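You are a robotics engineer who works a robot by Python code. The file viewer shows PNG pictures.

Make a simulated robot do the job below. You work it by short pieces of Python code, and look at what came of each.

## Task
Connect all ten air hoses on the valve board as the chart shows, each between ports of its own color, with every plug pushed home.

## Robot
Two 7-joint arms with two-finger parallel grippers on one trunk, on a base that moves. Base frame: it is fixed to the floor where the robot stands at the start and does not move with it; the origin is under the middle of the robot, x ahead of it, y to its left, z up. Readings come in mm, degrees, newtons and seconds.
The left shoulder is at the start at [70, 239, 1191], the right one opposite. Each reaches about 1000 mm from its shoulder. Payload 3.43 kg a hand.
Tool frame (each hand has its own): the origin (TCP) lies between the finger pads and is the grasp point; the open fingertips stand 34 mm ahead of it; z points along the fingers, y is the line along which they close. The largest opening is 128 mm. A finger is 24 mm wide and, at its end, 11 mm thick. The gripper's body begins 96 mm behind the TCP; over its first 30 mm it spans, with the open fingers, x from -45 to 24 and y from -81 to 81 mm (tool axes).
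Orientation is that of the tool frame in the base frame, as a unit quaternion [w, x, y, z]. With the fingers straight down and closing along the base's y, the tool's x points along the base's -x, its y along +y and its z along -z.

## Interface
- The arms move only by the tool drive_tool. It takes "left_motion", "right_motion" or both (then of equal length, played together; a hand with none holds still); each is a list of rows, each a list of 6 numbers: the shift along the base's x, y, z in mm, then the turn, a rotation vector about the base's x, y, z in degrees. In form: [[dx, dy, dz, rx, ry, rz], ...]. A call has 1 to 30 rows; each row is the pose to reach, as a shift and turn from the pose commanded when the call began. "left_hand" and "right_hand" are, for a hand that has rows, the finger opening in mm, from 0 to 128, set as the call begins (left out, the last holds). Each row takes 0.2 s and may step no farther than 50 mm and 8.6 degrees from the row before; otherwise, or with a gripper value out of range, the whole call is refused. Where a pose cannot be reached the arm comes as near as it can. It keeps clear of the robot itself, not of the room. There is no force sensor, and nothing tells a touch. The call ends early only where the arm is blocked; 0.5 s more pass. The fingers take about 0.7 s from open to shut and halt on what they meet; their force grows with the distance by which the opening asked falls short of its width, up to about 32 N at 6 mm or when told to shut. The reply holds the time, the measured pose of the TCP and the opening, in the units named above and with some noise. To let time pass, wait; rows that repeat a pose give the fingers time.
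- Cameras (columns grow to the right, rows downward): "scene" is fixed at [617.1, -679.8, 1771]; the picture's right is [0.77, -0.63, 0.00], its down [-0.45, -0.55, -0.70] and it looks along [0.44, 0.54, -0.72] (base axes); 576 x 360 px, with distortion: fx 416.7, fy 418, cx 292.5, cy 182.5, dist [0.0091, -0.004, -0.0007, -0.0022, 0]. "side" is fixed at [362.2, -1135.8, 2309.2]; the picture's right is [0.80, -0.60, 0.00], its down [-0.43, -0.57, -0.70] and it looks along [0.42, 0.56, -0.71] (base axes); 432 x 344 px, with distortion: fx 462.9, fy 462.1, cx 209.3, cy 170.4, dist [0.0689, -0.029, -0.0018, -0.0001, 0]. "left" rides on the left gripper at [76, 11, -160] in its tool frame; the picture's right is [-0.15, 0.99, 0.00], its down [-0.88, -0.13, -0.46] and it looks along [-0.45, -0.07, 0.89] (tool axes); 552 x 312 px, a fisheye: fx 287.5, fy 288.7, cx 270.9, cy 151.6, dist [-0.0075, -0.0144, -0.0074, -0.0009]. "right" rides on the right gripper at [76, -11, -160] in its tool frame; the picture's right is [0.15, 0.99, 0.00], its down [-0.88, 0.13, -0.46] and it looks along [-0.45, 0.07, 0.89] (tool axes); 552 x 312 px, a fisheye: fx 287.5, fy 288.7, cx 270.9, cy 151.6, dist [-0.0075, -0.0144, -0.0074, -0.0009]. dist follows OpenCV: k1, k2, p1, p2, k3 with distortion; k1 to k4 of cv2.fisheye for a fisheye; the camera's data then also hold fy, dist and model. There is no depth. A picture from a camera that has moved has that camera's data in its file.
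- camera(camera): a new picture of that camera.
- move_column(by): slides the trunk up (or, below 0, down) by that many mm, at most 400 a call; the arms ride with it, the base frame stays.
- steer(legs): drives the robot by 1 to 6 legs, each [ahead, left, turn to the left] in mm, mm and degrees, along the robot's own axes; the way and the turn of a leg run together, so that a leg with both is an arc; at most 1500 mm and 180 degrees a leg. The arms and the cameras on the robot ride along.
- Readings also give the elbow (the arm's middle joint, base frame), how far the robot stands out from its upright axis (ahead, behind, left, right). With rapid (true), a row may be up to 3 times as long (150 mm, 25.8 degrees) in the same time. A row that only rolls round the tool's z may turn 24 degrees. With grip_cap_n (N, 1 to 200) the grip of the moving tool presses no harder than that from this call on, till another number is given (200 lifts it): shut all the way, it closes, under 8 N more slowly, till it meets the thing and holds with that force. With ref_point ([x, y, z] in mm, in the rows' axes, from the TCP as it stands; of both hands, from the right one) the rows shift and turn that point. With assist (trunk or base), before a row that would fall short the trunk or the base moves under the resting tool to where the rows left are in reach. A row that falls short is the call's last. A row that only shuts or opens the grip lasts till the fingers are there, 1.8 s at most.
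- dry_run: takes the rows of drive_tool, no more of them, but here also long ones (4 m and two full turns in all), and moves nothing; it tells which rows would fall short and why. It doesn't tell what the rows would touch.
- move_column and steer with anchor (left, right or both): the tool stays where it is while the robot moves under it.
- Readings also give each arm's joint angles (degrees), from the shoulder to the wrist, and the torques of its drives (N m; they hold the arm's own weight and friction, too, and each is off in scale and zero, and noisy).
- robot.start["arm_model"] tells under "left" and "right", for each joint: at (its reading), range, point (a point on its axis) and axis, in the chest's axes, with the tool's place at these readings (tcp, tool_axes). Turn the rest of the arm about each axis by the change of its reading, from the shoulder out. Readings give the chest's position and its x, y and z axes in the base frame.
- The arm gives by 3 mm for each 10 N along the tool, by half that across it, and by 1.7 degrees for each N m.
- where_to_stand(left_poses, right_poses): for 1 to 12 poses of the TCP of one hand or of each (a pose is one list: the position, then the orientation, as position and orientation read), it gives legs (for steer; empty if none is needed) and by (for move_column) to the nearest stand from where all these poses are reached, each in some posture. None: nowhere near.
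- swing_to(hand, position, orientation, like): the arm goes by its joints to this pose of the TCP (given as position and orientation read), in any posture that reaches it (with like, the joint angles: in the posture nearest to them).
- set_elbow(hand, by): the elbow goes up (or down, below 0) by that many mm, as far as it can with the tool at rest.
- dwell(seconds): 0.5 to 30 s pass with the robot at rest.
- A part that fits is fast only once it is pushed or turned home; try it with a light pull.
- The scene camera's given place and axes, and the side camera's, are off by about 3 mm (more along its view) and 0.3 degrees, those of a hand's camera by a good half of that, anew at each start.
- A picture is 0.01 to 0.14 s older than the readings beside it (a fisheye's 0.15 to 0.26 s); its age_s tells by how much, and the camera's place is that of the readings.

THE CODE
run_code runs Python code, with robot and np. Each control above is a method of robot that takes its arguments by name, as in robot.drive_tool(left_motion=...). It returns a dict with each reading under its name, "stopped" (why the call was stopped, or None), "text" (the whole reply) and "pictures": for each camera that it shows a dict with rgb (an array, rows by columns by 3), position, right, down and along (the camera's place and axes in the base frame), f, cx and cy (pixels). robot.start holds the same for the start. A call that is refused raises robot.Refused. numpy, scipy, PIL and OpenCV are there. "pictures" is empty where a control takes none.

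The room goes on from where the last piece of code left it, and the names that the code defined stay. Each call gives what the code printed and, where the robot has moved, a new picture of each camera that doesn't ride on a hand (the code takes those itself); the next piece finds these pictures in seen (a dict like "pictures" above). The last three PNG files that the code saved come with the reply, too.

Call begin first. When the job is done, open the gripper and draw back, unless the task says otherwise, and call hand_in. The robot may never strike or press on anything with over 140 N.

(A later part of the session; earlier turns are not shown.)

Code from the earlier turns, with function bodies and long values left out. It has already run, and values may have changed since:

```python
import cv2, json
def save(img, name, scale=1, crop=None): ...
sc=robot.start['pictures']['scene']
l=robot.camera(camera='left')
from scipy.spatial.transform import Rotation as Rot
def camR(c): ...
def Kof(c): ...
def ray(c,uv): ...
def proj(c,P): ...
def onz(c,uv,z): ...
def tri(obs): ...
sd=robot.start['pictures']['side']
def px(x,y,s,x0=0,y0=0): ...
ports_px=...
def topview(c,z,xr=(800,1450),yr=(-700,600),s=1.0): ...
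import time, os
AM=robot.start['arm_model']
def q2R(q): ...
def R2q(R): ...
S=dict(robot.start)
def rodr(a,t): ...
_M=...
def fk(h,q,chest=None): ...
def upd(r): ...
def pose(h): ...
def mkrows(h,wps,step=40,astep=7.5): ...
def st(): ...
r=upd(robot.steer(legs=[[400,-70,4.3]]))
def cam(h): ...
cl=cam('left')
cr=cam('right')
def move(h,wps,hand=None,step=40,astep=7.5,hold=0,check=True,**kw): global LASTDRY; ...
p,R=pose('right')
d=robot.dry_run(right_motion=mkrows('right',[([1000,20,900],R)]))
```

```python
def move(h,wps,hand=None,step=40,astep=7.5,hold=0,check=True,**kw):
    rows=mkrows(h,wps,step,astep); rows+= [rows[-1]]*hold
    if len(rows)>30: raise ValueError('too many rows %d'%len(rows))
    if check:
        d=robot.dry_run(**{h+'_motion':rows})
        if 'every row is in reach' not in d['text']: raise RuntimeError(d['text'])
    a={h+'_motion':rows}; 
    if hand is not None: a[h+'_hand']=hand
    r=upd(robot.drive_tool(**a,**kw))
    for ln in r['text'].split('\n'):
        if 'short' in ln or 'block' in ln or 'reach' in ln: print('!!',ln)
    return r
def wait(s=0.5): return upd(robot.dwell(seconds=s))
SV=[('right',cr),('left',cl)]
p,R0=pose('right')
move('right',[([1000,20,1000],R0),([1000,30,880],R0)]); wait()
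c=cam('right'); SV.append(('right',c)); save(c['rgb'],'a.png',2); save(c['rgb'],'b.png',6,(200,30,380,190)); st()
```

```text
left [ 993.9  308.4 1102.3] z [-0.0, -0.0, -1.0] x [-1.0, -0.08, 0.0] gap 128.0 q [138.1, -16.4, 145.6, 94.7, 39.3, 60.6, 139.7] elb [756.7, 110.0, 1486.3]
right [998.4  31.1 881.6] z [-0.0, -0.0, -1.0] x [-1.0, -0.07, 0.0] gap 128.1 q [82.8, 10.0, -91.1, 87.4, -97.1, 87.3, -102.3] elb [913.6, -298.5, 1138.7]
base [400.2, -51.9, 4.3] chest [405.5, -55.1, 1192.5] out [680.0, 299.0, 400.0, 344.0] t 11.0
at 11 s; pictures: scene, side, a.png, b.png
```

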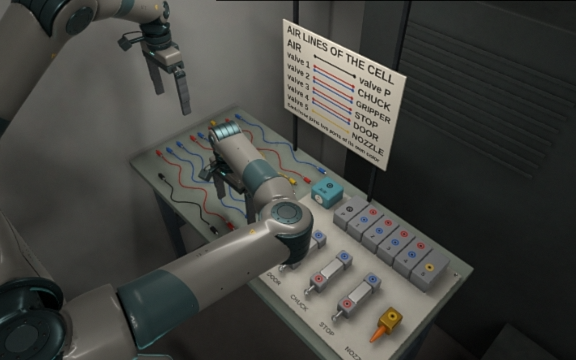

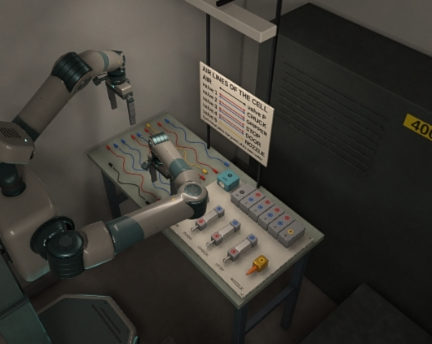

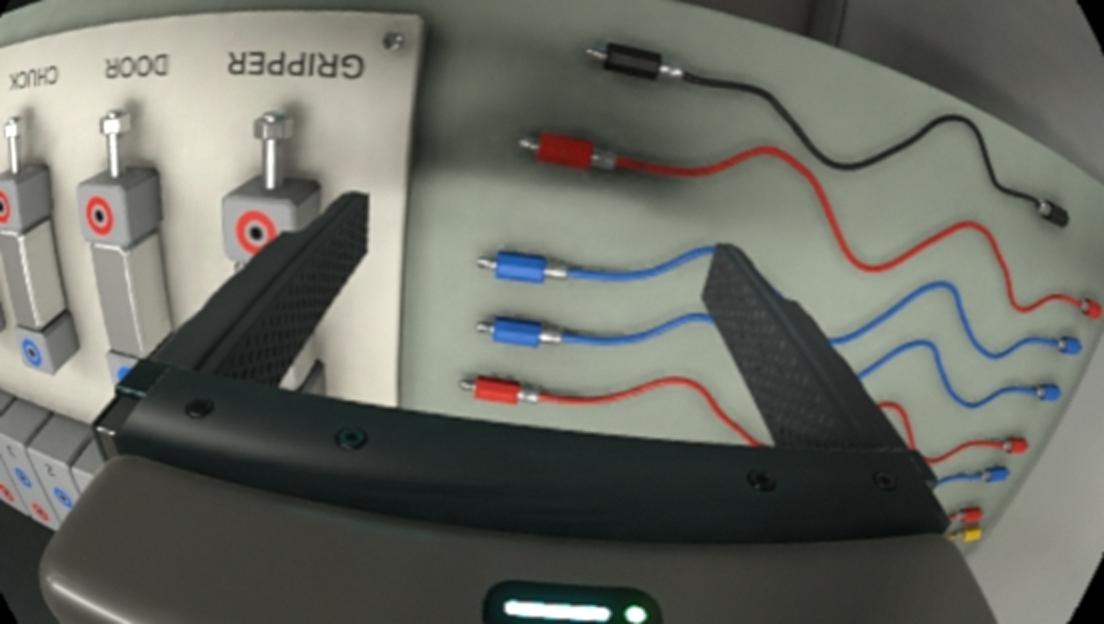

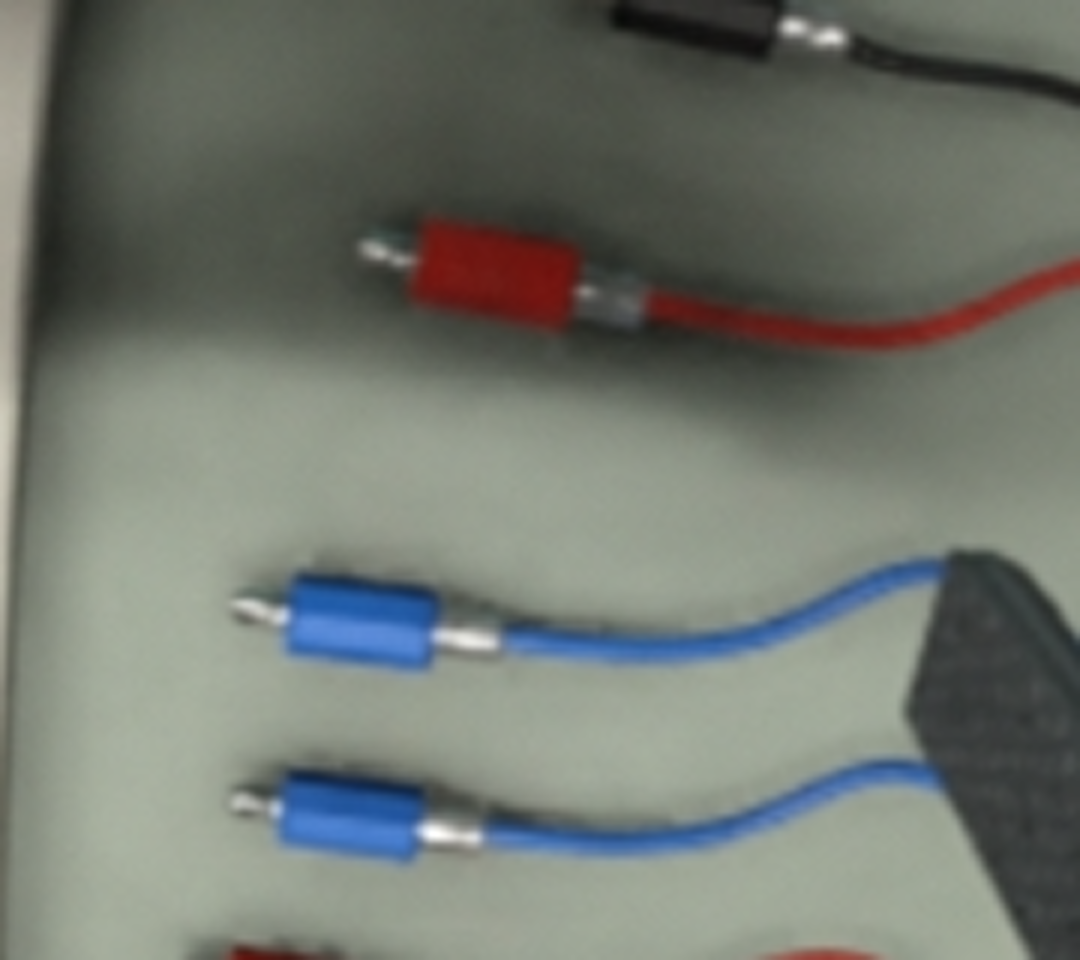

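```python
TH=np.radians(4.3); U=np.array([np.cos(TH),np.sin(TH),0]); V=np.array([-np.sin(TH),np.cos(TH),0]); Z=np.array([0,0,1.])
def Rfrom(z,x):
    z=np.array(z,float);z/=np.linalg.norm(z); x=np.array(x,float); x=x-z*(x@z); x/=np.linalg.norm(x)
    return np.c_[x,np.cross(z,x),z]
def Rlean(az,lean):
    "gripper body leans by `lean` deg towards azimuth az (bench frame: 0=+U,90=+V,180=robot,-90=right); camera on the leaning side"
    a=np.radians(az); d=U*np.cos(a)+V*np.sin(a); t=np.radians(lean)
    return Rfrom(-(Z*np.cos(t)+d*np.sin(t)), d*np.cos(t)-Z*np.sin(t))
imgs=[]
for P,R in [([1080,-120,960],Rlean(180,0)),([1090,-330,960],Rlean(180,0)),([1150,-340,940],Rlean(180,25))]:
    p,_=pose('right')
    move('right',[([p[0],p[1],max(p[2],P[2])],None),(P,R)]); wait()
    c=cam('right'); SV.append(('right',c)); imgs.append(c['rgb']); st()
for im,n in zip(imgs,'abc'): save(im,n+'.png',2)
```

```text
left [ 995.1  307.  1103.4] z [-0.0, -0.0, -1.0] x [-1.0, -0.08, 0.0] gap 128.0 q [138.1, -16.4, 145.6, 94.8, 39.3, 60.6, 139.7] elb [756.7, 110.0, 1486.3]
right [1080.5 -121.   960.9] z [-0.0, -0.0, -1.0] x [-1.0, -0.07, 0.0] gap 128.1 q [88.6, 25.0, -86.8, 85.2, -91.6, 92.4, -119.9] elb [900.8, -407.5, 1184.4]
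base [400.2, -51.9, 4.3] chest [404.9, -54.6, 1193.3] out [727.0, 299.0, 399.0, 465.0] t 13.5
left [ 995.7  307.2 1103.9] z [-0.0, -0.0, -1.0] x [-1.0, -0.08, 0.0] gap 128.0 q [138.5, -16.4, 145.3, 94.3, 38.9, 61.4, 140.0] elb [754.8, 108.7, 1483.1]
right [1089.8 -327.8  960.5] z [-0.0, -0.0, -1.0] x [-1.0, -0.07, 0.0] gap 128.1 q [89.6, 46.0, -87.5, 88.2, -90.5, 92.1, -137.7] elb [828.5, -548.6, 1184.4]
base [400.2, -51.9, 4.3] chest [406.4, -55.9, 1187.1] out [722.0, 299.0, 398.0, 601.0] t 16.0
left [ 995.7  307.4 1103.8] z [-0.0, -0.0, -1.0] x [-1.0, -0.08, 0.0] gap 128.0 q [138.5, -16.4, 145.3, 94.3, 38.9, 61.4, 140.0] elb [754.8, 108.7, 1483.1]
right [1149.7 -340.2  937.8] z [0.42, 0.04, -0.91] x [-0.9, -0.07, -0.42] gap 128.1 q [84.5, 51.5, -86.8, 96.6, -111.8, 71.6, -132.3] elb [801.1, -579.0, 1161.8]
base [400.2, -51.9, 4.3] chest [406.3, -56.0, 1187.1] out [752.0, 299.0, 398.0, 632.0] t 18.4
at 18 s; pictures: scene, side, a.png, b.png, c.png
```

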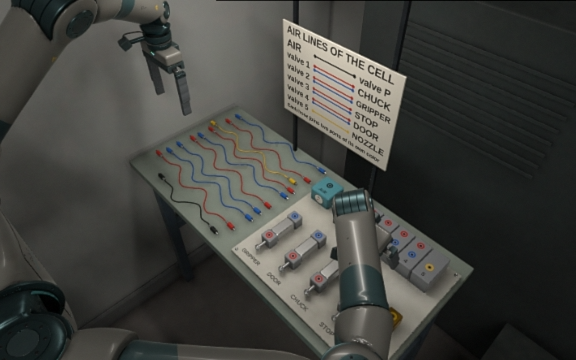

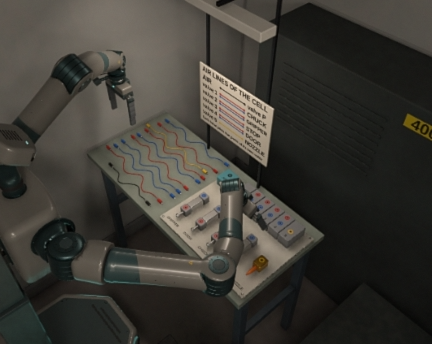

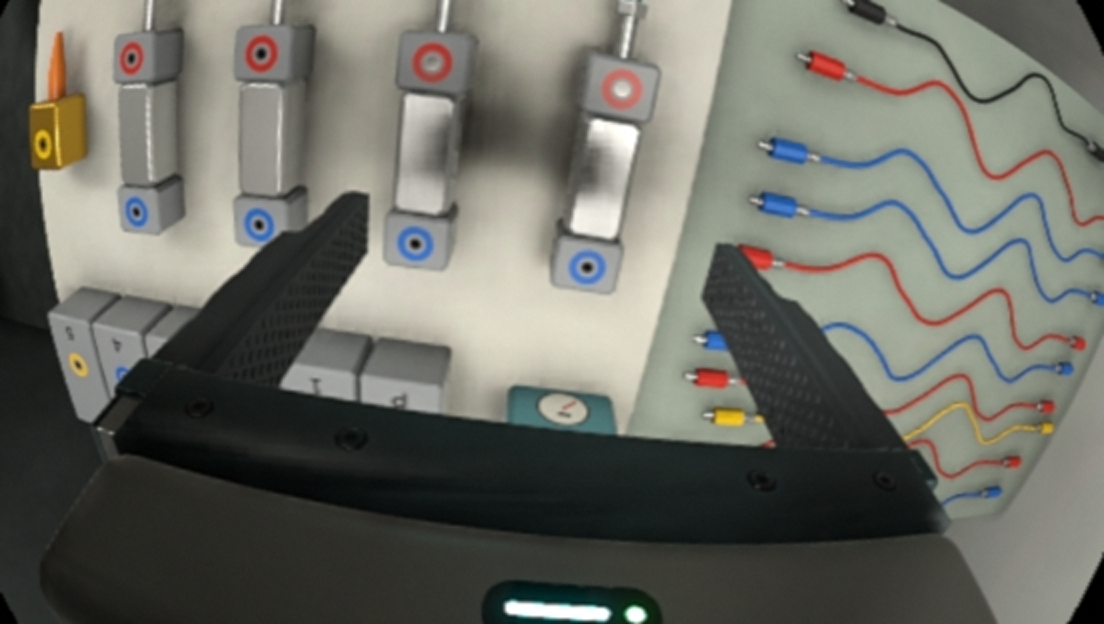

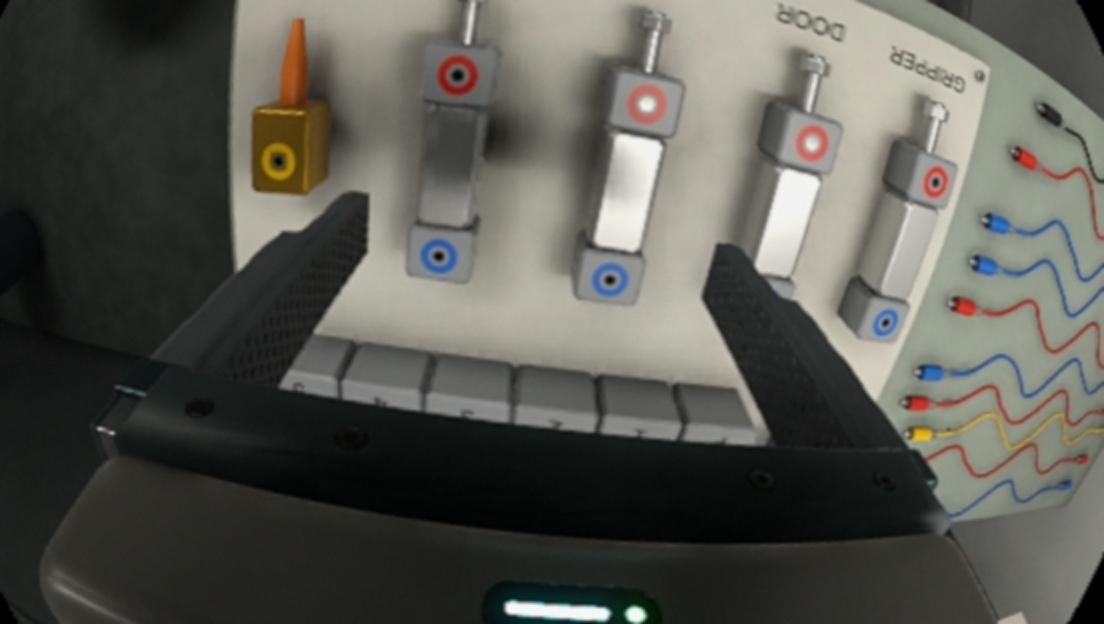

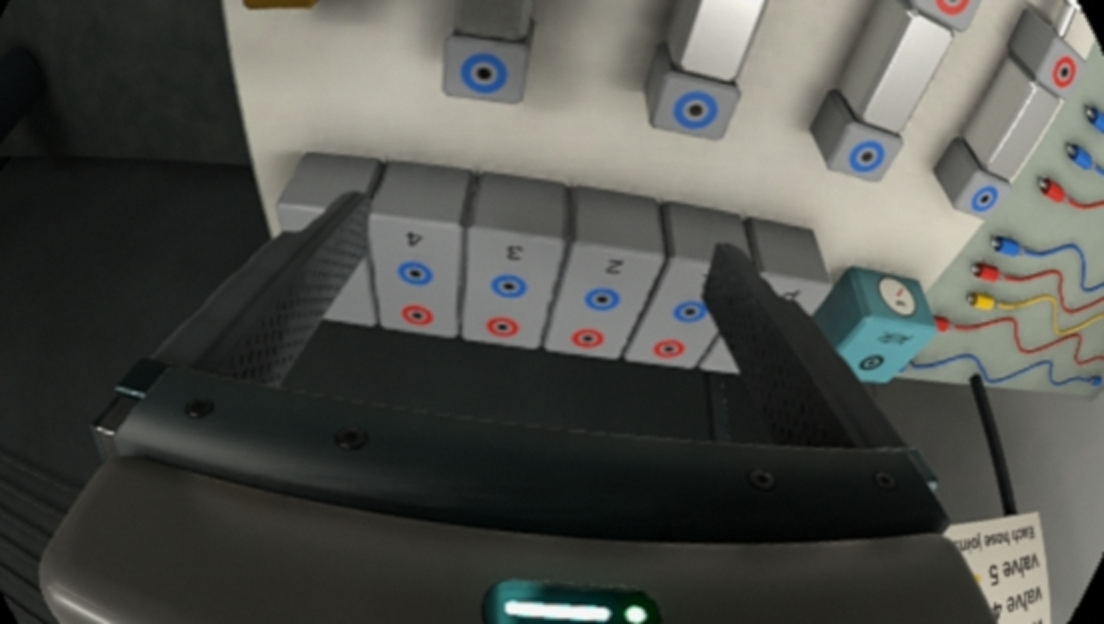

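```python
from scipy.optimize import least_squares, minimize
PORT={k:onz(sc,px(*p,5,225,165),830) for k,p in ports_px.items()}
def pcol(k): return 'k' if k in('AIR','P') else 'y' if k in('y5','NOZ') else 'r' if (k[0]=='r' or k[-1]=='r') else 'b'
def patch(c,P,half=20,s=4,ex=None,ey=None):
    ex=-V if ex is None else ex; ey=-U if ey is None else ey
    g=np.arange(-half*s,half*s+1)/s
    X,Y=np.meshgrid(g,g)
    Q=np.array(P)+X.reshape(-1,1)*ex+Y.reshape(-1,1)*ey
    uv=proj(c,Q).reshape(*X.shape,2).astype(np.float32)
    return cv2.remap(c['rgb'],uv[...,0],uv[...,1],cv2.INTER_CUBIC)
def colmap(im,col):
    f=im.astype(np.float32); r,g,b=f[...,0],f[...,1],f[...,2]; s=r+g+b+30
    if col=='r': return (r-(g+b)/2)/s
    if col=='b': return (b-r)/s
    if col=='y': return ((r+g)/2-b)/s*0+ (r+g)/600
    if col=='k': return -np.log(s)*0.3
def ringfind(c,P,col,search=12,s=4,r0=6.2,r1=10.5):
    half=search+14
    im=patch(c,P,half,s); m=colmap(im,col)
    g=np.arange(-13*s,13*s+1)/s; rr=np.hypot(*np.meshgrid(g,g))
    T=((rr>r0)&(rr<r1)).astype(np.float32); T=cv2.GaussianBlur(T,(0,0),0.7*s)
    mask=((rr<13)&(rr>4.0)).astype(np.float32)
    res=cv2.matchTemplate(m.astype(np.float32),T,cv2.TM_CCOEFF_NORMED,mask=mask)
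    res=np.nan_to_num(res,nan=-1,posinf=-1,neginf=-1)
    iy,ix=np.unravel_index(res.argmax(),res.shape); sc_=res[iy,ix]
    def sub(a,b,c_): 
        d=a-2*b+c_; return 0 if d>=0 else 0.5*(a-c_)/d
    fx=ix+(sub(*res[iy,ix-1:ix+2]) if 0<ix<res.shape[1]-1 else 0); fy=iy+(sub(*res[iy-1:iy+2,ix]) if 0<iy<res.shape[0]-1 else 0)
    Q=np.array(P)-V*(fx/s-search)-U*(fy/s-search)
    return Q,proj(c,Q),float(sc_)
def inview(c,P,m=12):
    uv=proj(c,P); h,w=c['rgb'].shape[:2]
    return m<uv[0]<w-m and m<uv[1]<h-m and (P-c['position'])@c['along']>20
OBS={k:[] for k in PORT}
for i,(h,c) in enumerate(SV):
    for k,P in PORT.items():
        if not inview(c,P): continue
        Q,uv,s_=ringfind(c,P,pcol(k),search=16)
        if s_>0.75: OBS[k].append((i,uv,s_,Q))
for k in PORT:
    Q,uv,s_=ringfind(sc,PORT[k],pcol(k),search=4)
    o=[(SV[i][1],uv_) for i,uv_,_,_ in OBS[k]]
    if len(o)>=2:
        P,e=tri(o); print(k,P,np.round(e,1),[i for i,*_ in OBS[k]],np.round([x[2] for x in OBS[k]],2))
    else: print(k,'-',len(o))
c=SV[4][1]
save(np.hstack([patch(c,OBS[k][[x[0] for x in OBS[k]].index(4)][3],20,8) for k in('STr','STb','CHb')]),'a.png')
```

```text
AIR - 1
P - 0
r1 - 1
b1 - 1
r2 - 1
b2 - 1
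r3 - 1
b3 - 1
r4 - 1
b4 - 1
y5 - 0
GRr [1022.63  -93.    825.2 ] [0.4 0.2 1.  1.7 0.5 1.9] [0, 1, 2, 3, 4, 5] [0.92 0.81 0.79 0.94 0.9  0.88]
GRb [1122.14  -86.47  825.44] [0.3 0.1 1.9 0.4 1.8] [0, 1, 3, 4, 5] [0.87 0.78 0.94 0.88 0.88]
DOr [1028.71 -189.53  824.77] [0.8 0.3 1.1 0.2] [0, 2, 3, 4] [0.92 0.89 0.93 0.94]
DOb [1128.95 -182.95  825.62] [0.1 2.1 2. ] [0, 3, 5] [0.88 0.93 0.93]
CHr [1035.36 -286.17  824.79] [0.8 1.1 0.1] [0, 3, 4] [0.89 0.93 0.94]
CHb [1135.32 -279.38  825.36] [1.7 0.5 2.7] [3, 4, 5] [0.92 0.94 0.94]
STr [1042.12 -383.16  823.84] [0.8 0.9 0.2] [0, 3, 4] [0.85 0.88 0.93]
STb [1142.06 -375.84  825.39] [0.2 1.6 0.7 2.7] [0, 3, 4, 5] [0.84 0.87 0.94 0.94]
NOZ [1104.15 -477.32  822.34] [0.6 0.8 0. ] [0, 3, 4] [0.93 0.92 0.96]
at 18 s; pictures: a.png
```

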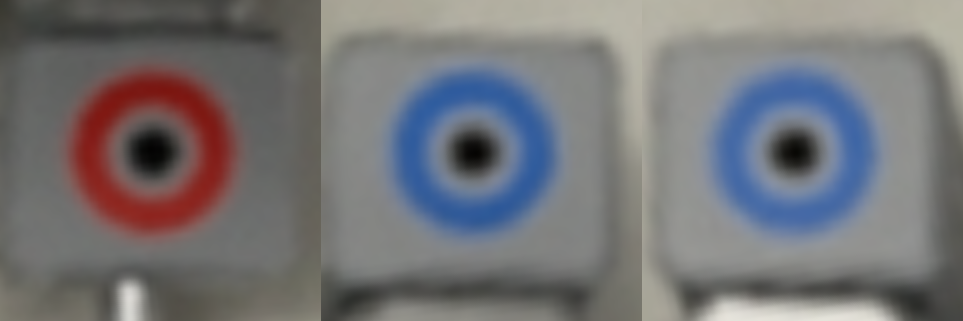

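```python
def chest_at(x,y,hd,z=1190):
    R=Rot.from_euler('z',hd,degrees=True).as_matrix(); return (np.array([x,y,z])+R@np.array([4.,-2,0]),R)
def ik(h,p,R,q0,chest=None,iters=60,lim=True):
    q=np.array(q0,float); rng=_M[h]['rng']
    for it in range(iters):
        pc,Rc,pts,ax=fk(h,q,chest)
        e=np.r_[p-pc,Rot.from_matrix(R@Rc.T).as_rotvec()*300]
        if np.linalg.norm(e)<0.3: return q,True
        J=np.r_[np.cross(ax,pc-pts).T,ax.T*300]
        dq=J.T@np.linalg.solve(J@J.T+np.eye(6)*200,e)
        dq=np.degrees(dq); dq*=min(1,20/np.abs(dq).max())
        q=q+dq
        if lim: q=np.clip(q,rng[:,0]+1,rng[:,1]-1)
    return q,False
def margin(h,q):
    rng=_M[h]['rng']; return np.minimum(q-rng[:,0],rng[:,1]-q)
rs=np.random.RandomState(0)
def iks(h,p,R,chest=None,n=40):
    out=[]; rng=_M[h]['rng']
    for i in range(n):
        q0=rng[:,0]+(rng[:,1]-rng[:,0])*(0.1+0.8*rs.rand(7))
        q,ok=ik(h,np.array(p,float),R,q0,chest,40)
        if ok: out.append(q)
    out.sort(key=lambda q:-margin(h,q).min())
    return out
def Rpick(a,th):
    "a: unit vector along the plug towards its tip (horizontal); th: tilt from the vertical"
    t=np.radians(th); a=np.array(a,float)
    return Rfrom(-Z*np.cos(t)+a*np.sin(t), Z*np.sin(t)+a*np.cos(t))
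def show(h,name,p,R,chest,k=3):
    o=iks(h,p,R,chest,30)
    print(name,len(o))
    for q in o[:k]: print('    ',np.round(q),'marg',round(margin(h,q).min()),'elb',np.round(fk(h,q,chest)[2][3]))
t0=time.time()
ch=chest_at(600,-40,4.3,1190)
for th in(55,):
    for x in(920,1100,1270):
        R=Rpick(-V,th); show('right','R pick %d'%x,np.array([x,35,792])-R[:,2]*24,R,ch)
        R=Rpick(V,th); show('left','L pick %d'%x,np.array([x,465,792])-R[:,2]*24,R,ch)
print(time.time()-t0)
```

```text
R pick 920 0
L pick 920 11
     [ -4.  -0.   6. 132. 122. 107.  55.] marg 8 elb [654. 203. 761.]
     [  87.   46. -140.  132.   57. -110.    9.] marg 5 elb [ 939.  518. 1150.]
     [ -4.   7.   0. 132. 125. 114.  60.] marg 1 elb [648. 253. 764.]
R pick 1100 0
L pick 1100 7
     [ 18.  -5.   8. 103. 117. 100.  59.] marg 15 elb [819. 183. 796.]
     [  85.   40. -126.  103.   58. -106.  -17.] marg 9 elb [ 974.  481. 1146.]
     [  95.   32. -143.  103.   68.  -94.  -11.] marg 4 elb [1008.  439. 1202.]
R pick 1270 0
L pick 1270 20
     [ 41.  -3.   7.  64. 118.  94.  75.] marg 20 elb [955. 204. 888.]
     [ 40.   1.  -1.  64. 125.  99.  78.] marg 16 elb [953. 229. 887.]
     [  86.   22. -131.   64.   67.  -91.  -39.] marg 16 elb [1043.  371. 1144.]
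5.469933986663818
at 18 s; pictures: none, as the robot has not moved
```

```python
def wallgap(P): return ( (np.array([862,505,0])-P)@V )   # distance to the wall on the left
def best(h,p,R,chest,n=14):
    o=iks(h,p,R,chest,n)
    o=[q for q in o if wallgap(fk(h,q,chest)[2][3])>110 and fk(h,q,chest)[2][3][2]>900]
    return (round(margin(h,o[0]).min()),o[0]) if o else (-1,None)
t0=time.time()
for base in [(650,0,4.3,1190),(680,0,4.3,1400),(620,0,30,1300)]:
    ch=chest_at(*base); print(base)
    for th in(40,55):
        for h,nm,a,y in[('right','R',-V,35),('left','L',V,465),('left','R',-V,35),('right','L',V,465),('right','L200',V,200)]:
            R=Rpick(a,th)
            print('  ',th,h,nm,[best(h,np.array([x,y,792])-R[:,2]*24,R,ch,10)[0] for x in(930,1100,1270)])
print(time.time()-t0)
```

```text
(650, 0, 4.3, 1190)
   40 right R [-1, 1, 10]
   40 left L [-1, -1, 2]
   40 left R [-1, -1, -1]
   40 right L [2, 4, -1]
   40 right L200 [14, 35, 27]
   55 right R [-1, 1, -1]
   55 left L [-1, -1, 11]
   55 left R [-1, -1, -1]
   55 right L [8, 3, -1]
   55 right L200 [15, 36, 40]
(680, 0, 4.3, 1400)
   40 right R [6, -1, -1]
   40 left L [15, 19, 25]
   40 left R [-1, 23, 46]
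   40 right L [-1, -1, -1]
   40 right L200 [21, 37, 27]
   55 right R [-1, -1, -1]
   55 left L [14, 15, 24]
   55 left R [12, 25, 46]
   55 right L [4, -1, -1]
   55 right L200 [1, 40, 26]
(620, 0, 30, 1300)
   40 right R [1, 1, 22]
   40 left L [1, 13, -1]
   40 left R [-1, 27, 3]
   40 right L [14, 33, 22]
   40 right L200 [4, 32, 59]
   55 right R [4, 8, -1]
   55 left L [1, -1, -1]
   55 left R [-1, -1, -1]
   55 right L [4, 26, 29]
   55 right L200 [14, 32, 63]
18.550593376159668
at 18 s; pictures: none, as the robot has not moved
```

```python
def bfk(h,Q,chest):
    m=_M[h]; n=len(Q); p=np.tile(chest[0],(n,1)); R=np.tile(chest[1],(n,1,1)); pts=[];ax=[]
    for i in range(7):
        a=m['A'][i]; K=np.array([[0,-a[2],a[1]],[a[2],0,-a[0]],[-a[1],a[0],0]])
        pts.append(R@m['P'][i]+p); ax.append(R@a)
        t=np.radians(Q[:,i]-m['at'][i])[:,None,None]
        Ri=np.eye(3)+np.sin(t)*K+(1-np.cos(t))*(K@K)
        p=p+np.einsum('nij,nj->ni',R,m['P'][i]-Ri@m['P'][i]); R=R@Ri
    return R@m['tcp']+p,R@m['R'],np.stack(pts,1),np.stack(ax,1)
def curchest(): return (np.array(S['chest position'],float),np.array(S['chest axes'],float).T)
def bik(h,p,R,chest=None,n=120,iters=30,Q0=None):
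    if chest is None: chest=curchest()
    rng=_M[h]['rng']
    Q=rng[:,0]+(rng[:,1]-rng[:,0])*(0.1+0.8*rs.rand(n,7)) if Q0 is None else np.array(Q0,float)
    for it in range(iters):
        pc,Rc,pts,ax=bfk(h,Q,chest)
        e=np.c_[p-pc,Rot.from_matrix(R@Rc.transpose(0,2,1)).as_rotvec()*300]
        J=np.concatenate([np.cross(ax,pc[:,None]-pts),ax*300],2).transpose(0,2,1)
        dq=np.degrees(np.einsum('nji,nj->ni',J,np.linalg.solve(J@J.transpose(0,2,1)+np.eye(6)*150,e[...,None])[...,0]))
        dq*=np.minimum(1,30/(np.abs(dq).max(1)+1e-9))[:,None]
        Q=np.clip(Q+dq,rng[:,0]+0.5,rng[:,1]-0.5)
    pc,Rc,pts,ax=bfk(h,Q,chest)
    e=np.c_[p-pc,Rot.from_matrix(R@Rc.transpose(0,2,1)).as_rotvec()*300]
    ok=np.linalg.norm(e,axis=1)<1
    Q=Q[ok];pts=pts[ok]; mg=np.minimum(Q-rng[:,0],rng[:,1]-Q).min(1); o=np.argsort(-mg)
    return Q[o],pts[o],mg[o]
def best(h,p,R,chest=None,n=100,nat=True):
    Q,pts,mg=bik(h,p,R,chest,n)
    if len(Q)==0: return -1,None,None
    ok=(wallgap(pts[:,3])>130)&(pts[:,3,2]>930)
    if nat: ok&=(Q[:,2]<20)
    if not ok.any(): return -1,None,None
    i=np.argmax(ok); return round(mg[i]),np.round(Q[i]),np.round(pts[i,3])
t0=time.time()
for base in [(680,0,4.3,1300),(680,0,4.3,1450),(620,30,4.3,1400),(620,0,25,1400),(650,50,-15,1400)]:
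    ch=chest_at(*base); print(base)
    for th in(40,50):
        for h,nm,a,y in[('right','R',-V,35),('left','L',V,465)]:
            R=Rpick(a,th)
            print('  ',th,h,nm,[best(h,np.array([x,y,792])-R[:,2]*24,R,ch,nat=False)[0] for x in(930,1100,1270)],best(h,np.array([1100,y,792])-R[:,2]*24,R,ch,nat=False)[1:])
print(time.time()-t0)
```

```text
(680, 0, 4.3, 1300)
   40 right R [6, 8, 9] (array([  68.,  -11., -116.,   82.,   78., -106.,   11.]), array([1139.,  -99., 1136.]))
   40 left L [-1, -1, 18] (None, None)
   50 right R [1, 1, 1] (array([  66.,  -17., -120.,   71.,   80., -112.,    8.]), array([1117.,  -60., 1125.]))
   50 left L [-1, -1, 16] (None, None)
(680, 0, 4.3, 1450)
   40 right R [8, 10, -1] (array([  42.,  -12., -100.,   55.,   42., -106.,  -10.]), array([1031.,  -95., 1143.]))
   40 left L [25, 23, 30] (array([  2.,  -1.,   6.,  88., -42., -86., -95.]), array([ 781.,  239., 1024.]))
   50 right R [2, 2, -1] (array([  36.,  -21.,  -90.,   34.,   24., -110.,  -20.]), array([ 979.,  -34., 1136.]))
   50 left L [27, 25, 34] (array([  3.,   1.,  -3.,  82., 132.,  88.,  96.]), array([ 783.,  256., 1024.]))
(620, 30, 4.3, 1400)
   40 right R [12, 11, -1] (array([  59.,   -9., -116.,   62.,   65.,  -99.,   -5.]), array([1048.,  -82., 1172.]))
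   40 left L [19, 19, 33] (array([ 10.,   3.,  -5.,  87., 143.,  98.,  89.]), array([774., 297., 984.]))
   50 right R [6, 7, -1] (array([  53.,  -16., -114.,   47.,   59., -107.,  -12.]), array([1009.,  -37., 1147.]))
   50 left L [19, 18, 28] (array([ 10.,  -4.,  -1.,  81., -53., -92., -90.]), array([778., 252., 985.]))
(620, 0, 25, 1400)
   40 right R [20, 17, 24] (array([  68.,    6., -128.,   77.,   83.,  -87.,   12.]), array([1144.,  -39., 1222.]))
   40 left L [22, 21, -1] (array([ 24.,  -2., -29.,  68., -30., -94., -85.]), array([ 776.,  305., 1022.]))
   50 right R [17, 14, -1] (array([  61.,    2., -123.,   65.,   80., -100.,    7.]), array([1112.,  -20., 1182.]))
   50 left L [22, 20, -1] (array([ 25.,  -2., -36.,  61., 145.,  95., 102.]), array([ 785.,  302., 1027.]))
(650, 50, -15, 1400)
   40 right R [3, 1, -1] (array([  37.,  -22.,  -90.,   51., -162.,  111.,  148.]), array([ 929.,  -79., 1094.]))
   40 left L [19, 14, 25] (array([ -3.,  -5.,  26., 103., 137.,  92.,  79.]), array([781., 234., 972.]))
   50 right R [-1, -1, -1] (None, None)
   50 left L [20, 20, 24] (array([ -4.,  -3.,  17.,  98., -51., -94., -92.]), array([777., 251., 971.]))
5.31168794631958
at 18 s; pictures: none, as the robot has not moved
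```

```python
def branches(h,p,R,chest,n=200):
    Q,pts,mg=bik(h,np.array(p,float),R,chest,n)
    out=[]
    if len(Q)==0: return out
    ok=(wallgap(pts[:,3])>130)&(pts[:,3,2]>930)&(Q[:,2]<60)
    for s in(1,-1):
        m=ok&(Q[:,5]*s>0)
        if m.any():
            i=np.argmax(m); out.append((round(mg[i]),np.round(Q[i]).astype(int).tolist(),np.round(pts[i,3]).astype(int).tolist()))
    return out
ch=chest_at(650,0,20,1420)
for x in(920,1100,1230):
    R=Rpick(V,45); print('L pick',x,branches('left',np.array([x,465,792])-R[:,2]*24,R,ch))
    R=Rpick(-V,45); print('R pick',x,branches('right',np.array([x,35,792])-R[:,2]*24,R,ch))
ch=chest_at(650,-130,0,1350)
for nm,P in[('GRr',(1022,-93,837)),('GRb',(1122,-86,837)),('STr',(1042,-383,837)),('STb',(1142,-376,837)),('AIR',(1285,-58,837))]:
    for az in(180,135):
        R=Rlean(az,45); print(nm,az,branches('left',np.array(P)-R[:,2]*24,R,ch))
for nm,P in[('P',(1265,-168,837)),('r1',(1310,-222,837)),('r4',(1322,-388,837))]:
    for az in(-90,-125):
        R=Rlean(az,45); print(nm,az,branches('right',np.array(P)-R[:,2]*24,R,ch))
```

```text
L pick 920 [(24, [-9, 3, -14, 102, 136, 91, 87], [598, 249, 992]), (25, [-9, 2, -13, 102, -45, -90, -94], [599, 239, 992])]
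R pick 920 [(14, [52, -7, -123, 82, -104, 101, -148], [1073, -22, 1146]), (14, [56, -9, -129, 82, 82, -95, 33], [1079, 0, 1168])]
L pick 1100 [(21, [15, -2, -19, 73, 139, 91, 93], [778, 274, 1017]), (22, [16, 0, -22, 73, -39, -93, -85], [778, 284, 1018])]
R pick 1100 [(2, [12, -20, -18, 66, 130, 113, 124], [853, -19, 1037]), (19, [60, -2, -123, 66, 77, -96, 8], [1121, -39, 1192])]
L pick 1230 [(22, [57, -1, -107, 30, -137, 78, 130], [977, 332, 1178]), (23, [53, 0, -90, 30, 27, -81, -54], [966, 331, 1162])]
R pick 1230 [(13, [52, -3, -96, 40, -130, 102, 159], [1095, -39, 1158]), (19, [57, -4, -113, 40, 67, -96, -17], [1107, -27, 1182])]
GRr 180 [(18, [1, 17, -69, 126, 144, 96, -114], [739, 204, 932]), (18, [-28, -5, -37, 126, -44, -66, 32], [545, 49, 962])]
GRr 135 [(2, [65, 25, -140, 133, 162, 76, -76], [1068, 272, 1162]), (11, [62, 28, -135, 133, -18, -74, 99], [1050, 291, 1149])]
GRb 180 [(10, [7, 15, -59, 120, 154, 90, -119], [791, 192, 936]), (24, [6, 14, -57, 120, -27, -89, 59], [779, 185, 932])]
GRb 135 [(1, [-13, -18, 2, 123, -163, 79, 130], [658, -23, 946]), (21, [59, 37, -117, 123, -6, -56, 84], [1022, 341, 1156])]
STr 180 [(4, [19, -19, -86, 83, 153, 102, -95], [852, -61, 979]), (4, [22, -19, -90, 83, -23, -104, 88], [871, -61, 986])]
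STr 135 [(1, [-17, -22, -42, 104, 159, 59, 170], [627, -73, 972]), (22, [28, -1, -89, 104, -8, -76, 56], [924, 71, 975])]
STb 180 [(4, [25, -19, -77, 77, 156, 93, -101], [892, -59, 995]), (6, [36, -17, -90, 77, -9, -97, 92], [953, -52, 1028])]
STb 135 [(24, [40, 1, -90, 95, 3, -67, 59], [997, 82, 1024])]
AIR 180 [(6, [7, -4, -24, 102, 158, 71, -151], [805, 64, 932]), (36, [20, 13, -49, 102, -12, -79, 55], [886, 182, 962])]
AIR 135 [(14, [36, 35, -66, 101, -150, 44, -156], [945, 331, 1062]), (43, [61, 37, -104, 101, 16, -34, 62], [1032, 342, 1173])]
P -90 [(54, [60, 31, -92, 75, -64, 43, 106], [1053, -561, 1160]), (53, [56, 30, -84, 75, 110, -47, -72], [1042, -561, 1140])]
P -125 [(28, [16, 12, -22, 97, -136, 70, 144], [864, -451, 954]), (47, [60, 36, -99, 97, 45, -24, 21], [1031, -599, 1163])]
r1 -90 [(53, [61, 30, -89, 62, -57, 52, 94], [1057, -557, 1163]), (52, [54, 29, -74, 62, 110, -59, -82], [1039, -552, 1130])]
r1 -125 [(31, [22, 19, -25, 88, -126, 65, 141], [902, -501, 985]), (56, [56, 39, -89, 88, 71, -25, -11], [1012, -615, 1154])]
r4 -90 [(45, [63, 37, -94, 47, -42, 65, 73], [1042, -601, 1186]), (44, [55, 36, -72, 47, 120, -71, -101], [1025, -597, 1151])]
r4 -125 [(52, [57, 51, -90, 80, -63, 26, 120], [968, -681, 1190]), (64, [42, 49, -65, 80, 99, -38, -53], [936, -673, 1135])]
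at 18 s; pictures: none, as the robot has not moved
```

```python
move('right',[([1050,-280,1100],Rlean(180,10)),([950,-220,1130],Rlean(75,25))]); wait(); st()
c=cam('right'); save(np.clip(c['rgb']*1.6,0,255).astype(np.uint8),'a.png',2); cR1=c
for z in(800,1000,1200,1400): print(z,proj(sd,[622,-592,z]),proj(c,[622,-592,z]))
```

```text
left [ 994.8  308.4 1103.6] z [-0.0, -0.0, -1.0] x [-1.0, -0.08, 0.0] gap 128.0 q [138.2, -16.4, 145.5, 94.5, 39.1, 61.0, 139.9] elb [754.9, 106.1, 1483.9]
right [ 950.8 -219.  1129.7] z [-0.09, -0.42, -0.9] x [0.17, 0.89, -0.43] gap 128.1 q [125.8, 25.9, -115.8, 103.6, -63.6, 101.0, -8.4] elb [830.4, -419.5, 1415.1]
base [400.2, -51.9, 4.3] chest [405.3, -55.4, 1191.2] out [680.0, 299.0, 399.0, 478.0] t 23.6
800 [171.24 368.6 ] [160.97 135.47]
1000 [167.31 340.81] [136.33 204.45]
1200 [162.46 306.68] [112.97 291.  ]
1400 [156.29 263.69] [100.07 378.71]
at 24 s; pictures: scene, side, a.png
```

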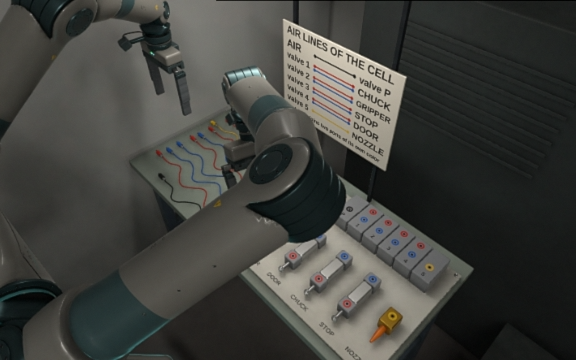

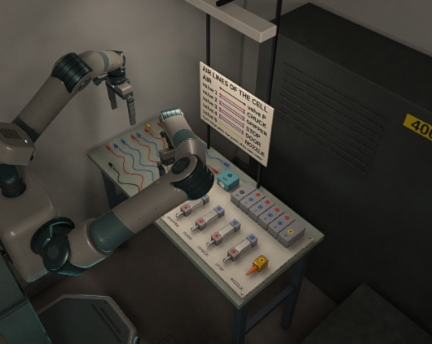

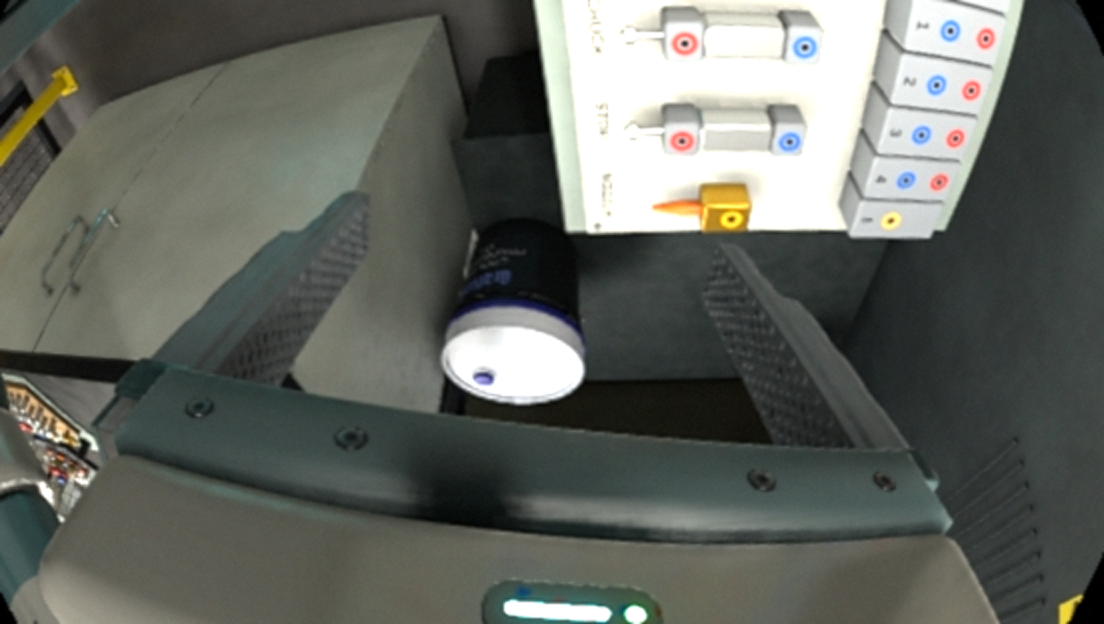

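```python
print('black cab',onz(cR1,px(885,245,2),345),onz(cR1,px(845,345,2),345), onz(sd,px(1093,850,3),345))
def uvz(P): 
    P=np.asarray(P,float); return np.stack([P@U,P@V,P[...,2]],-1)
def xyz(u,v,z): return U*u+V*v+Z*z
print('table',uvz(np.array([[862,505,785],[938,-550,785],[1403,-505,785],[1318,537,785]])),'chart',uvz(np.array([[1322,226,950],[1353,-194,1254]])),'posts',uvz(np.array([[1335,185,785],[1359,-152,785]])),'cab',uvz([622,-592,0]))
BOX=dict(table=((893,-625,0),(1365,440,785)),board=((950,-610,785),(1345,-80,832)),chart=((1325,-305,945),(1360,135,1260)),post1=((1332,70,785),(1360,100,1800)),post2=((1332,-270,785),(1360,-240,1800)),
 wall=((-1000,438,0),(2000,900,3000)),cab=((-500,-1300,0),(595,-600,1030)),black=((1420,-2000,0),(2500,-50,2000)),lamp=((1130,-400,1520),(1360,250,1800)))
BOX['table']=((893,-625,700),(1365,440,785))
def boxd(P,b):
    lo,hi=np.array(b[0]),np.array(b[1]); d=np.maximum(lo-P,P-hi)
    return np.linalg.norm(np.maximum(d,0),axis=-1)+np.minimum(d.max(-1),0)
def toolsph(h,gap=128):
    sy=11 if h=='left' else -11
    L=[]
    for y in(-60,-20,20,60):
        for x in(-25,4): L.append((x,y,-116,22))
    L+=[(76,sy,-165,32),(45,0,-170,30),(0,0,-160,50),(0,0,-236,58)]
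    for s in(1,-1):
        for z in(-70,-40,-10): L.append((0,s*(gap/2+8),z,15))
    return np.array(L,float)
def spheres(h,q,chest=None,gap=128):
    p,R,pts,ax=fk(h,q,chest); L=[]
    for t in np.linspace(0,1,6): L.append([*(pts[1]+(pts[3]-pts[1])*t),68])
    for t in np.linspace(0.2,0.9,4): L.append([*(pts[3]+(pts[5]-pts[3])*t),55])
    T=toolsph(h,gap); L+=np.c_[T[:,:3]@R.T+p,T[:,3]].tolist()
    return np.array(L)
def clear(h,q,chest=None,gap=128):
    s=spheres(h,q,chest,gap); P=uvz(s[:,:3])
    return {k:float((boxd(P,b)-s[:,3]).min()) for k,b in BOX.items()}
def armarm(ql,qr,chest=None):
    a=spheres('left',ql,chest,40)[2:];b=spheres('right',qr,chest,40)[2:]
    return float((np.linalg.norm(a[:,None,:3]-b[None,:,:3],axis=2)-a[:,None,3]-b[None,:,3]).min())
def Q(h): return np.array(S[h+'_joint angles'],float)
def jpath(h,qs,chest=None,other=None):
    worst={}
    for a,b in zip(qs[:-1],qs[1:]):
        for t in np.linspace(0,1,15):
            q=np.array(a)*(1-t)+np.array(b)*t
            c=clear(h,q,chest); o=Q('left' if h=='right' else 'right') if other is None else other
            c['arm']=armarm(q,o,chest) if h=='left' else armarm(o,q,chest)
            for k,v in c.items(): worst[k]=min(worst.get(k,1e9),v)
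    return {k:round(v) for k,v in worst.items()}
def swingq(h,q):
    p,R,_,_=fk(h,q)
    r=upd(robot.swing_to(hand=h,position=[float(x) for x in p],orientation=R2q(R),like=[float(x) for x in q]))
    print(h,'q',S[h+'_joint angles'],'pos',S[h+'_position'],'elb',S[h+'_elbow']); return r
qs=[Q('right'),[105,38,-95,105,-30,45,-5],[92,40,-88,105,20,-5,0],[92,38,-88,105,80,-50,10]]
for q in qs: print(fk('right',q)[0],fk('right',q)[2][3])
print(jpath('right',qs))
```

```text
black cab [1670.02 -975.27  345.  ] [ 1716.88 -1393.51   345.  ] [1655.63 -646.76  345.  ]
table [[ 897.44  438.95  785.  ]
 [ 894.12 -618.78  785.  ]
 [1361.19 -608.77  785.  ]
 [1354.55  436.67  785.  ]] chart [[1335.22  126.24  950.  ]
 [1334.65 -294.9  1254.  ]] posts [[1345.11   84.38  785.  ]
 [1343.78 -253.47  785.  ]] cab [ 575.86 -636.97    0.  ]
[ 945.22 -221.16 1133.57] [ 829.4 -425.1 1413. ]
[ 929.87    6.26 1185.56] [ 849.98 -501.17 1281.37]
[1104.35    2.85 1227.8 ] [ 853.64 -513.17 1204.89]
[1087.75  -53.15 1053.32] [ 861.22 -500.24 1205.19]
{'table': 254, 'board': 207, 'chart': 128, 'post1': 244, 'post2': 158, 'wall': 464, 'cab': 157, 'black': 223, 'lamp': 190, 'arm': 183}
at 24 s; pictures: none, as the robot has not moved
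```

```python
BOX['black']=((1560,-2000,0),(2500,-50,2000))
for q in qs[1:]: swingq('right',q)
st()
```

```text
right q [104.4, 38.4, -93.4, 106.0, -31.8, 45.1, -3.0] pos [930.2, 6.9, 1186.2] elb [850.1, -504.3, 1279.2]
right q [92.7, 40.4, -88.3, 105.9, 17.0, -5.1, 3.6] pos [1104.7, 2.2, 1228.4] elb [852.7, -516.5, 1206.0]
right q [90.4, 38.3, -85.8, 106.1, 78.5, -51.5, 10.6] pos [1087.8, -53.9, 1052.6] elb [861.4, -501.8, 1198.1]
left [ 994.8  308.  1103.6] z [-0.0, -0.0, -1.0] x [-1.0, -0.08, 0.0] gap 128.0 q [138.0, -16.4, 145.6, 94.7, 39.3, 60.6, 139.7] elb [755.3, 108.0, 1486.1]
right [1087.8  -53.9 1052.6] z [0.37, 0.59, -0.72] x [-0.26, -0.67, -0.69] gap 128.1 q [90.4, 38.3, -85.8, 106.1, 78.5, -51.5, 10.6] elb [861.4, -501.8, 1198.1]
base [400.2, -51.9, 4.3] chest [405.6, -55.3, 1192.9] out [768.0, 299.0, 399.0, 551.0] t 30.6
at 31 s; pictures: scene, side
```

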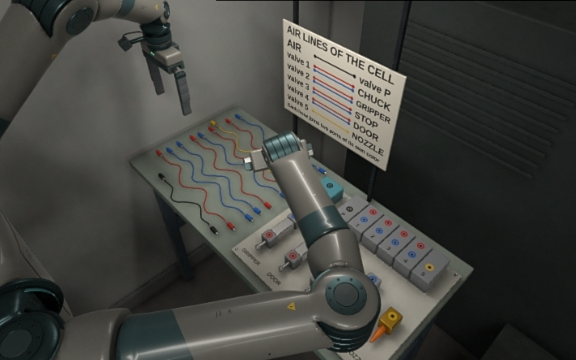

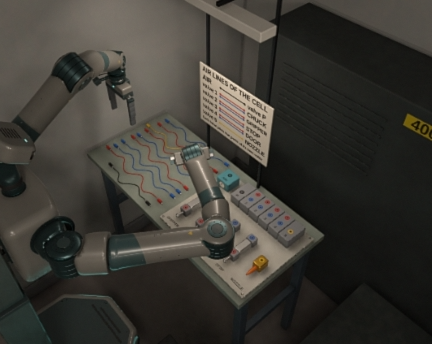

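```python
ch=chest_at(100,-75,4.3,1192)
ql=[Q('left'),[112,-16,144,45,25,40,130],[100,-10,140,22,15,20,120],[95,-8,60,20,10,10,100],[85,0,-20,22,5,-10,80],[70,5,-50,45,0,-35,60],[45,8,-50,85,-10,-70,40]]
for q in ql: 
    p,R,pts,_=fk('left',q,ch); print(p,pts[3],pts[5],R[:,2])
for a,b in zip(ql[:-1],ql[1:]): print(jpath('left',[a,b],ch))
print(clear('right',Q('right'),ch))
```

```text
[ 688.68  286.3  1107.3 ] [ 454.46   86.48 1485.26] [ 687.37  286.36 1343.31] [ 0.01 -0.   -1.  ]
[1003.97  250.07 1089.75] [ 552.78   97.47 1326.2 ] [ 878.49  171.59 1273.58] [ 0.53  0.33 -0.78]
[1117.44  242.44 1133.67] [ 576.44  145.28 1243.82] [ 913.03  174.97 1230.43] [ 0.87  0.29 -0.41]
[1107.92  310.28 1393.2 ] [ 576.46  167.47 1248.17] [ 902.66  218.93 1320.94] [0.87 0.39 0.31]
[1146.26  177.68 1276.6 ] [ 579.54  188.18 1187.85] [ 911.68  180.26 1250.84] [ 0.99 -0.01  0.11]
[1103.47   98.56 1050.6 ] [ 559.21  210.27 1067.53] [ 873.89   92.26 1104.93] [ 0.97  0.03 -0.23]
[909.73  24.18 880.54] [465.56 225.69 906.45] [702.28  -0.78 990.28] [ 0.88  0.11 -0.46]
{'table': 254, 'board': 290, 'chart': 268, 'post1': 286, 'post2': 488, 'wall': 109, 'cab': 652, 'black': 557, 'lamp': 287, 'arm': 198}
{'table': 254, 'board': 290, 'chart': 161, 'post1': 176, 'post2': 426, 'wall': 207, 'cab': 652, 'black': 446, 'lamp': 270, 'arm': 193}
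{'table': 272, 'board': 316, 'chart': 161, 'post1': 176, 'post2': 423, 'wall': 106, 'cab': 666, 'black': 446, 'lamp': 121, 'arm': 193}
{'table': 397, 'board': 371, 'chart': 153, 'post1': 161, 'post2': 345, 'wall': 133, 'cab': 688, 'black': 422, 'lamp': 61, 'arm': 216}
{'table': 197, 'board': 177, 'chart': 154, 'post1': 162, 'post2': 283, 'wall': 202, 'cab': 634, 'black': 414, 'lamp': 165, 'arm': 127}
{'table': 69, 'board': 45, 'chart': 212, 'post1': 219, 'post2': 284, 'wall': 180, 'cab': 499, 'black': 447, 'lamp': 406, 'arm': 25}
{'table': 277.94149445267203, 'board': 251.97168642290393, 'chart': 477.85105735832906, 'post1': 541.7305548883365, 'post2': 489.04045960081584, 'wall': 524.5848600963388, 'cab': 105.14172648456042, 'black': 712.8510573583291, 'lamp': 474.3745850721443}
at 31 s; pictures: none, as the robot has not moved
```

```python
ql=[Q('left'),[112,-16,144,45,25,40,130],[92,-10,140,20,15,15,120],[83,-8,60,18,10,0,100],[78,0,-20,20,5,-15,80],[62,10,-25,55,0,-35,60],[45,12,-22,100,-10,-70,30]]
ok=True
for a,b in zip(ql[:-1],ql[1:]):
    w=jpath('left',[a,b],ch); print(fk('left',b,ch)[0],min(w,key=w.get),min(w.values())); ok&=min(w.values())>90
if ok:
    upd(robot.steer(legs=[[-300,0,0]])); st()
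    for q in ql[1:]:
        w=jpath('left',[Q('left'),q]); assert min(w.values())>70,w
        swingq('left',q)
    st()
```

```text
[1003.97  250.07 1089.75] wall 109
[1117.63  221.51 1028.72] chart 157
[1145.01  258.2  1164.63] chart 147
[1147.68  189.76 1116.14] chart 149
[1086.6   234.46 1078.3 ] chart 154
[ 918.48  206.75 1086.99] wall 138
left [ 697.   285.5 1104.5] z [-0.0, -0.0, -1.0] x [-1.0, -0.08, 0.0] gap 128.0 q [138.1, -16.4, 145.6, 94.8, 39.3, 60.6, 139.7] elb [461.8, 86.0, 1484.7]
right [ 791.   -75.7 1053.2] z [0.38, 0.59, -0.72] x [-0.26, -0.67, -0.69] gap 128.1 q [90.4, 38.3, -85.8, 106.1, 78.5, -51.6, 10.6] elb [566.8, -522.7, 1198.3]
base [103.8, -76.4, 4.2] chest [106.9, -77.0, 1193.5] out [767.0, 299.0, 399.0, 551.0] t 33.1
left q [112.7, -18.1, 140.0, 48.3, 32.0, 39.6, 125.9] pos [1006.8, 248.5, 1087.7] elb [552.4, 83.6, 1328.2]
left q [92.9, -11.5, 135.9, 23.1, 24.0, 13.9, 115.0] pos [1125.6, 218.0, 1023.9] elb [585.9, 137.3, 1190.5]
left q [82.6, -9.4, 60.7, 21.3, 1.4, -1.7, 108.0] pos [1154.7, 255.9, 1158.6] elb [584.8, 158.2, 1155.4]
left q [76.7, -0.5, -14.7, 22.9, 3.2, -16.5, 76.5] pos [1157.1, 188.1, 1108.8] elb [577.2, 185.5, 1125.7]
left q [75.3, 22.7, -68.8, 56.9, 5.3, -35.0, 99.5] pos [1092.8, 232.0, 1073.7] elb [539.6, 335.1, 1099.8]
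left q [75.4, 36.8, -76.9, 101.1, 4.9, -72.7, 78.7] pos [924.0, 204.9, 1082.1] elb [491.5, 423.5, 1106.4]
left [ 924.   204.9 1082.1] z [0.95, 0.21, -0.23] x [-0.22, -0.04, -0.97] gap 128.0 q [75.4, 36.8, -76.9, 101.1, 4.9, -72.7, 78.7] elb [491.5, 423.5, 1106.4]
right [ 791.6  -74.  1051.9] z [0.37, 0.59, -0.72] x [-0.26, -0.67, -0.69] gap 128.1 q [90.6, 38.3, -85.7, 106.1, 78.8, -51.7, 10.5] elb [563.2, -523.2, 1197.0]
base [103.9, -76.3, 4.2] chest [109.0, -76.9, 1191.5] out [885.0, 299.0, 548.0, 550.0] t 49.8
at 50 s; pictures: scene, side
```

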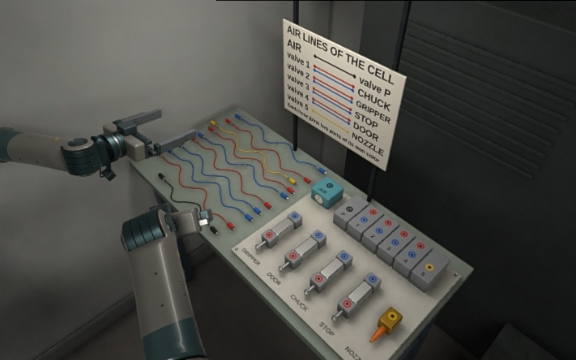

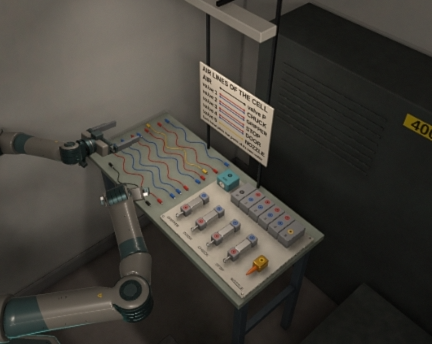

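```python
print(S['left_joint torques'],S['left_position'],fk('left',ql[-1])[0],uvz(np.array(S['left_elbow'])))
r=upd(robot.set_elbow(hand='left',by=-30)); print(r['text'])
```

```text
[28.29, 4.89, 12.5, 0.94, -1.21, 0.12, -0.39] [924.0, 204.9, 1082.1] [ 923.2   205.63 1082.66] [ 521.87  385.46 1106.4 ]
t: 50.6
left_position: [924.5, 205.2, 1082.9]
left_orientation: [0.617, -0.083, 0.78, 0.07]
left_finger_gap: 128.0
left_joint angles: [71.0, 35.7, -70.3, 101.1, 3.5, -73.1, 73.9]
left_joint torques: [27.52, 3.52, 11.61, 2.59, -1.4, 0.19, -0.3]
left_elbow: [488.3, 416.6, 1084.4]
right_position: [791.6, -73.9, 1052.0]
right_orientation: [0.341, -0.502, 0.779, 0.158]
right_finger_gap: 128.1
right_joint angles: [90.5, 38.3, -85.7, 106.1, 78.6, -51.6, 10.6]
right_joint torques: [25.26, 2.15, 8.93, 1.32, -0.3, 0.28, 0.54]
right_elbow: [565.1, -522.2, 1200.0]
trunk travel left (down, up): [-672.0, 268.0]
robot x, y, heading: [103.9, -76.3, 4.2]
stands out: [885.0, 299.0, 545.0, 550.0]
chest position: [108.4, -76.8, 1192.6]
chest axes: [[0.9973, 0.0739, -0.0047], [-0.0739, 0.9973, 0.0], [0.0047, 0.0004, 1.0]]
at 51 s; pictures: scene, side
```

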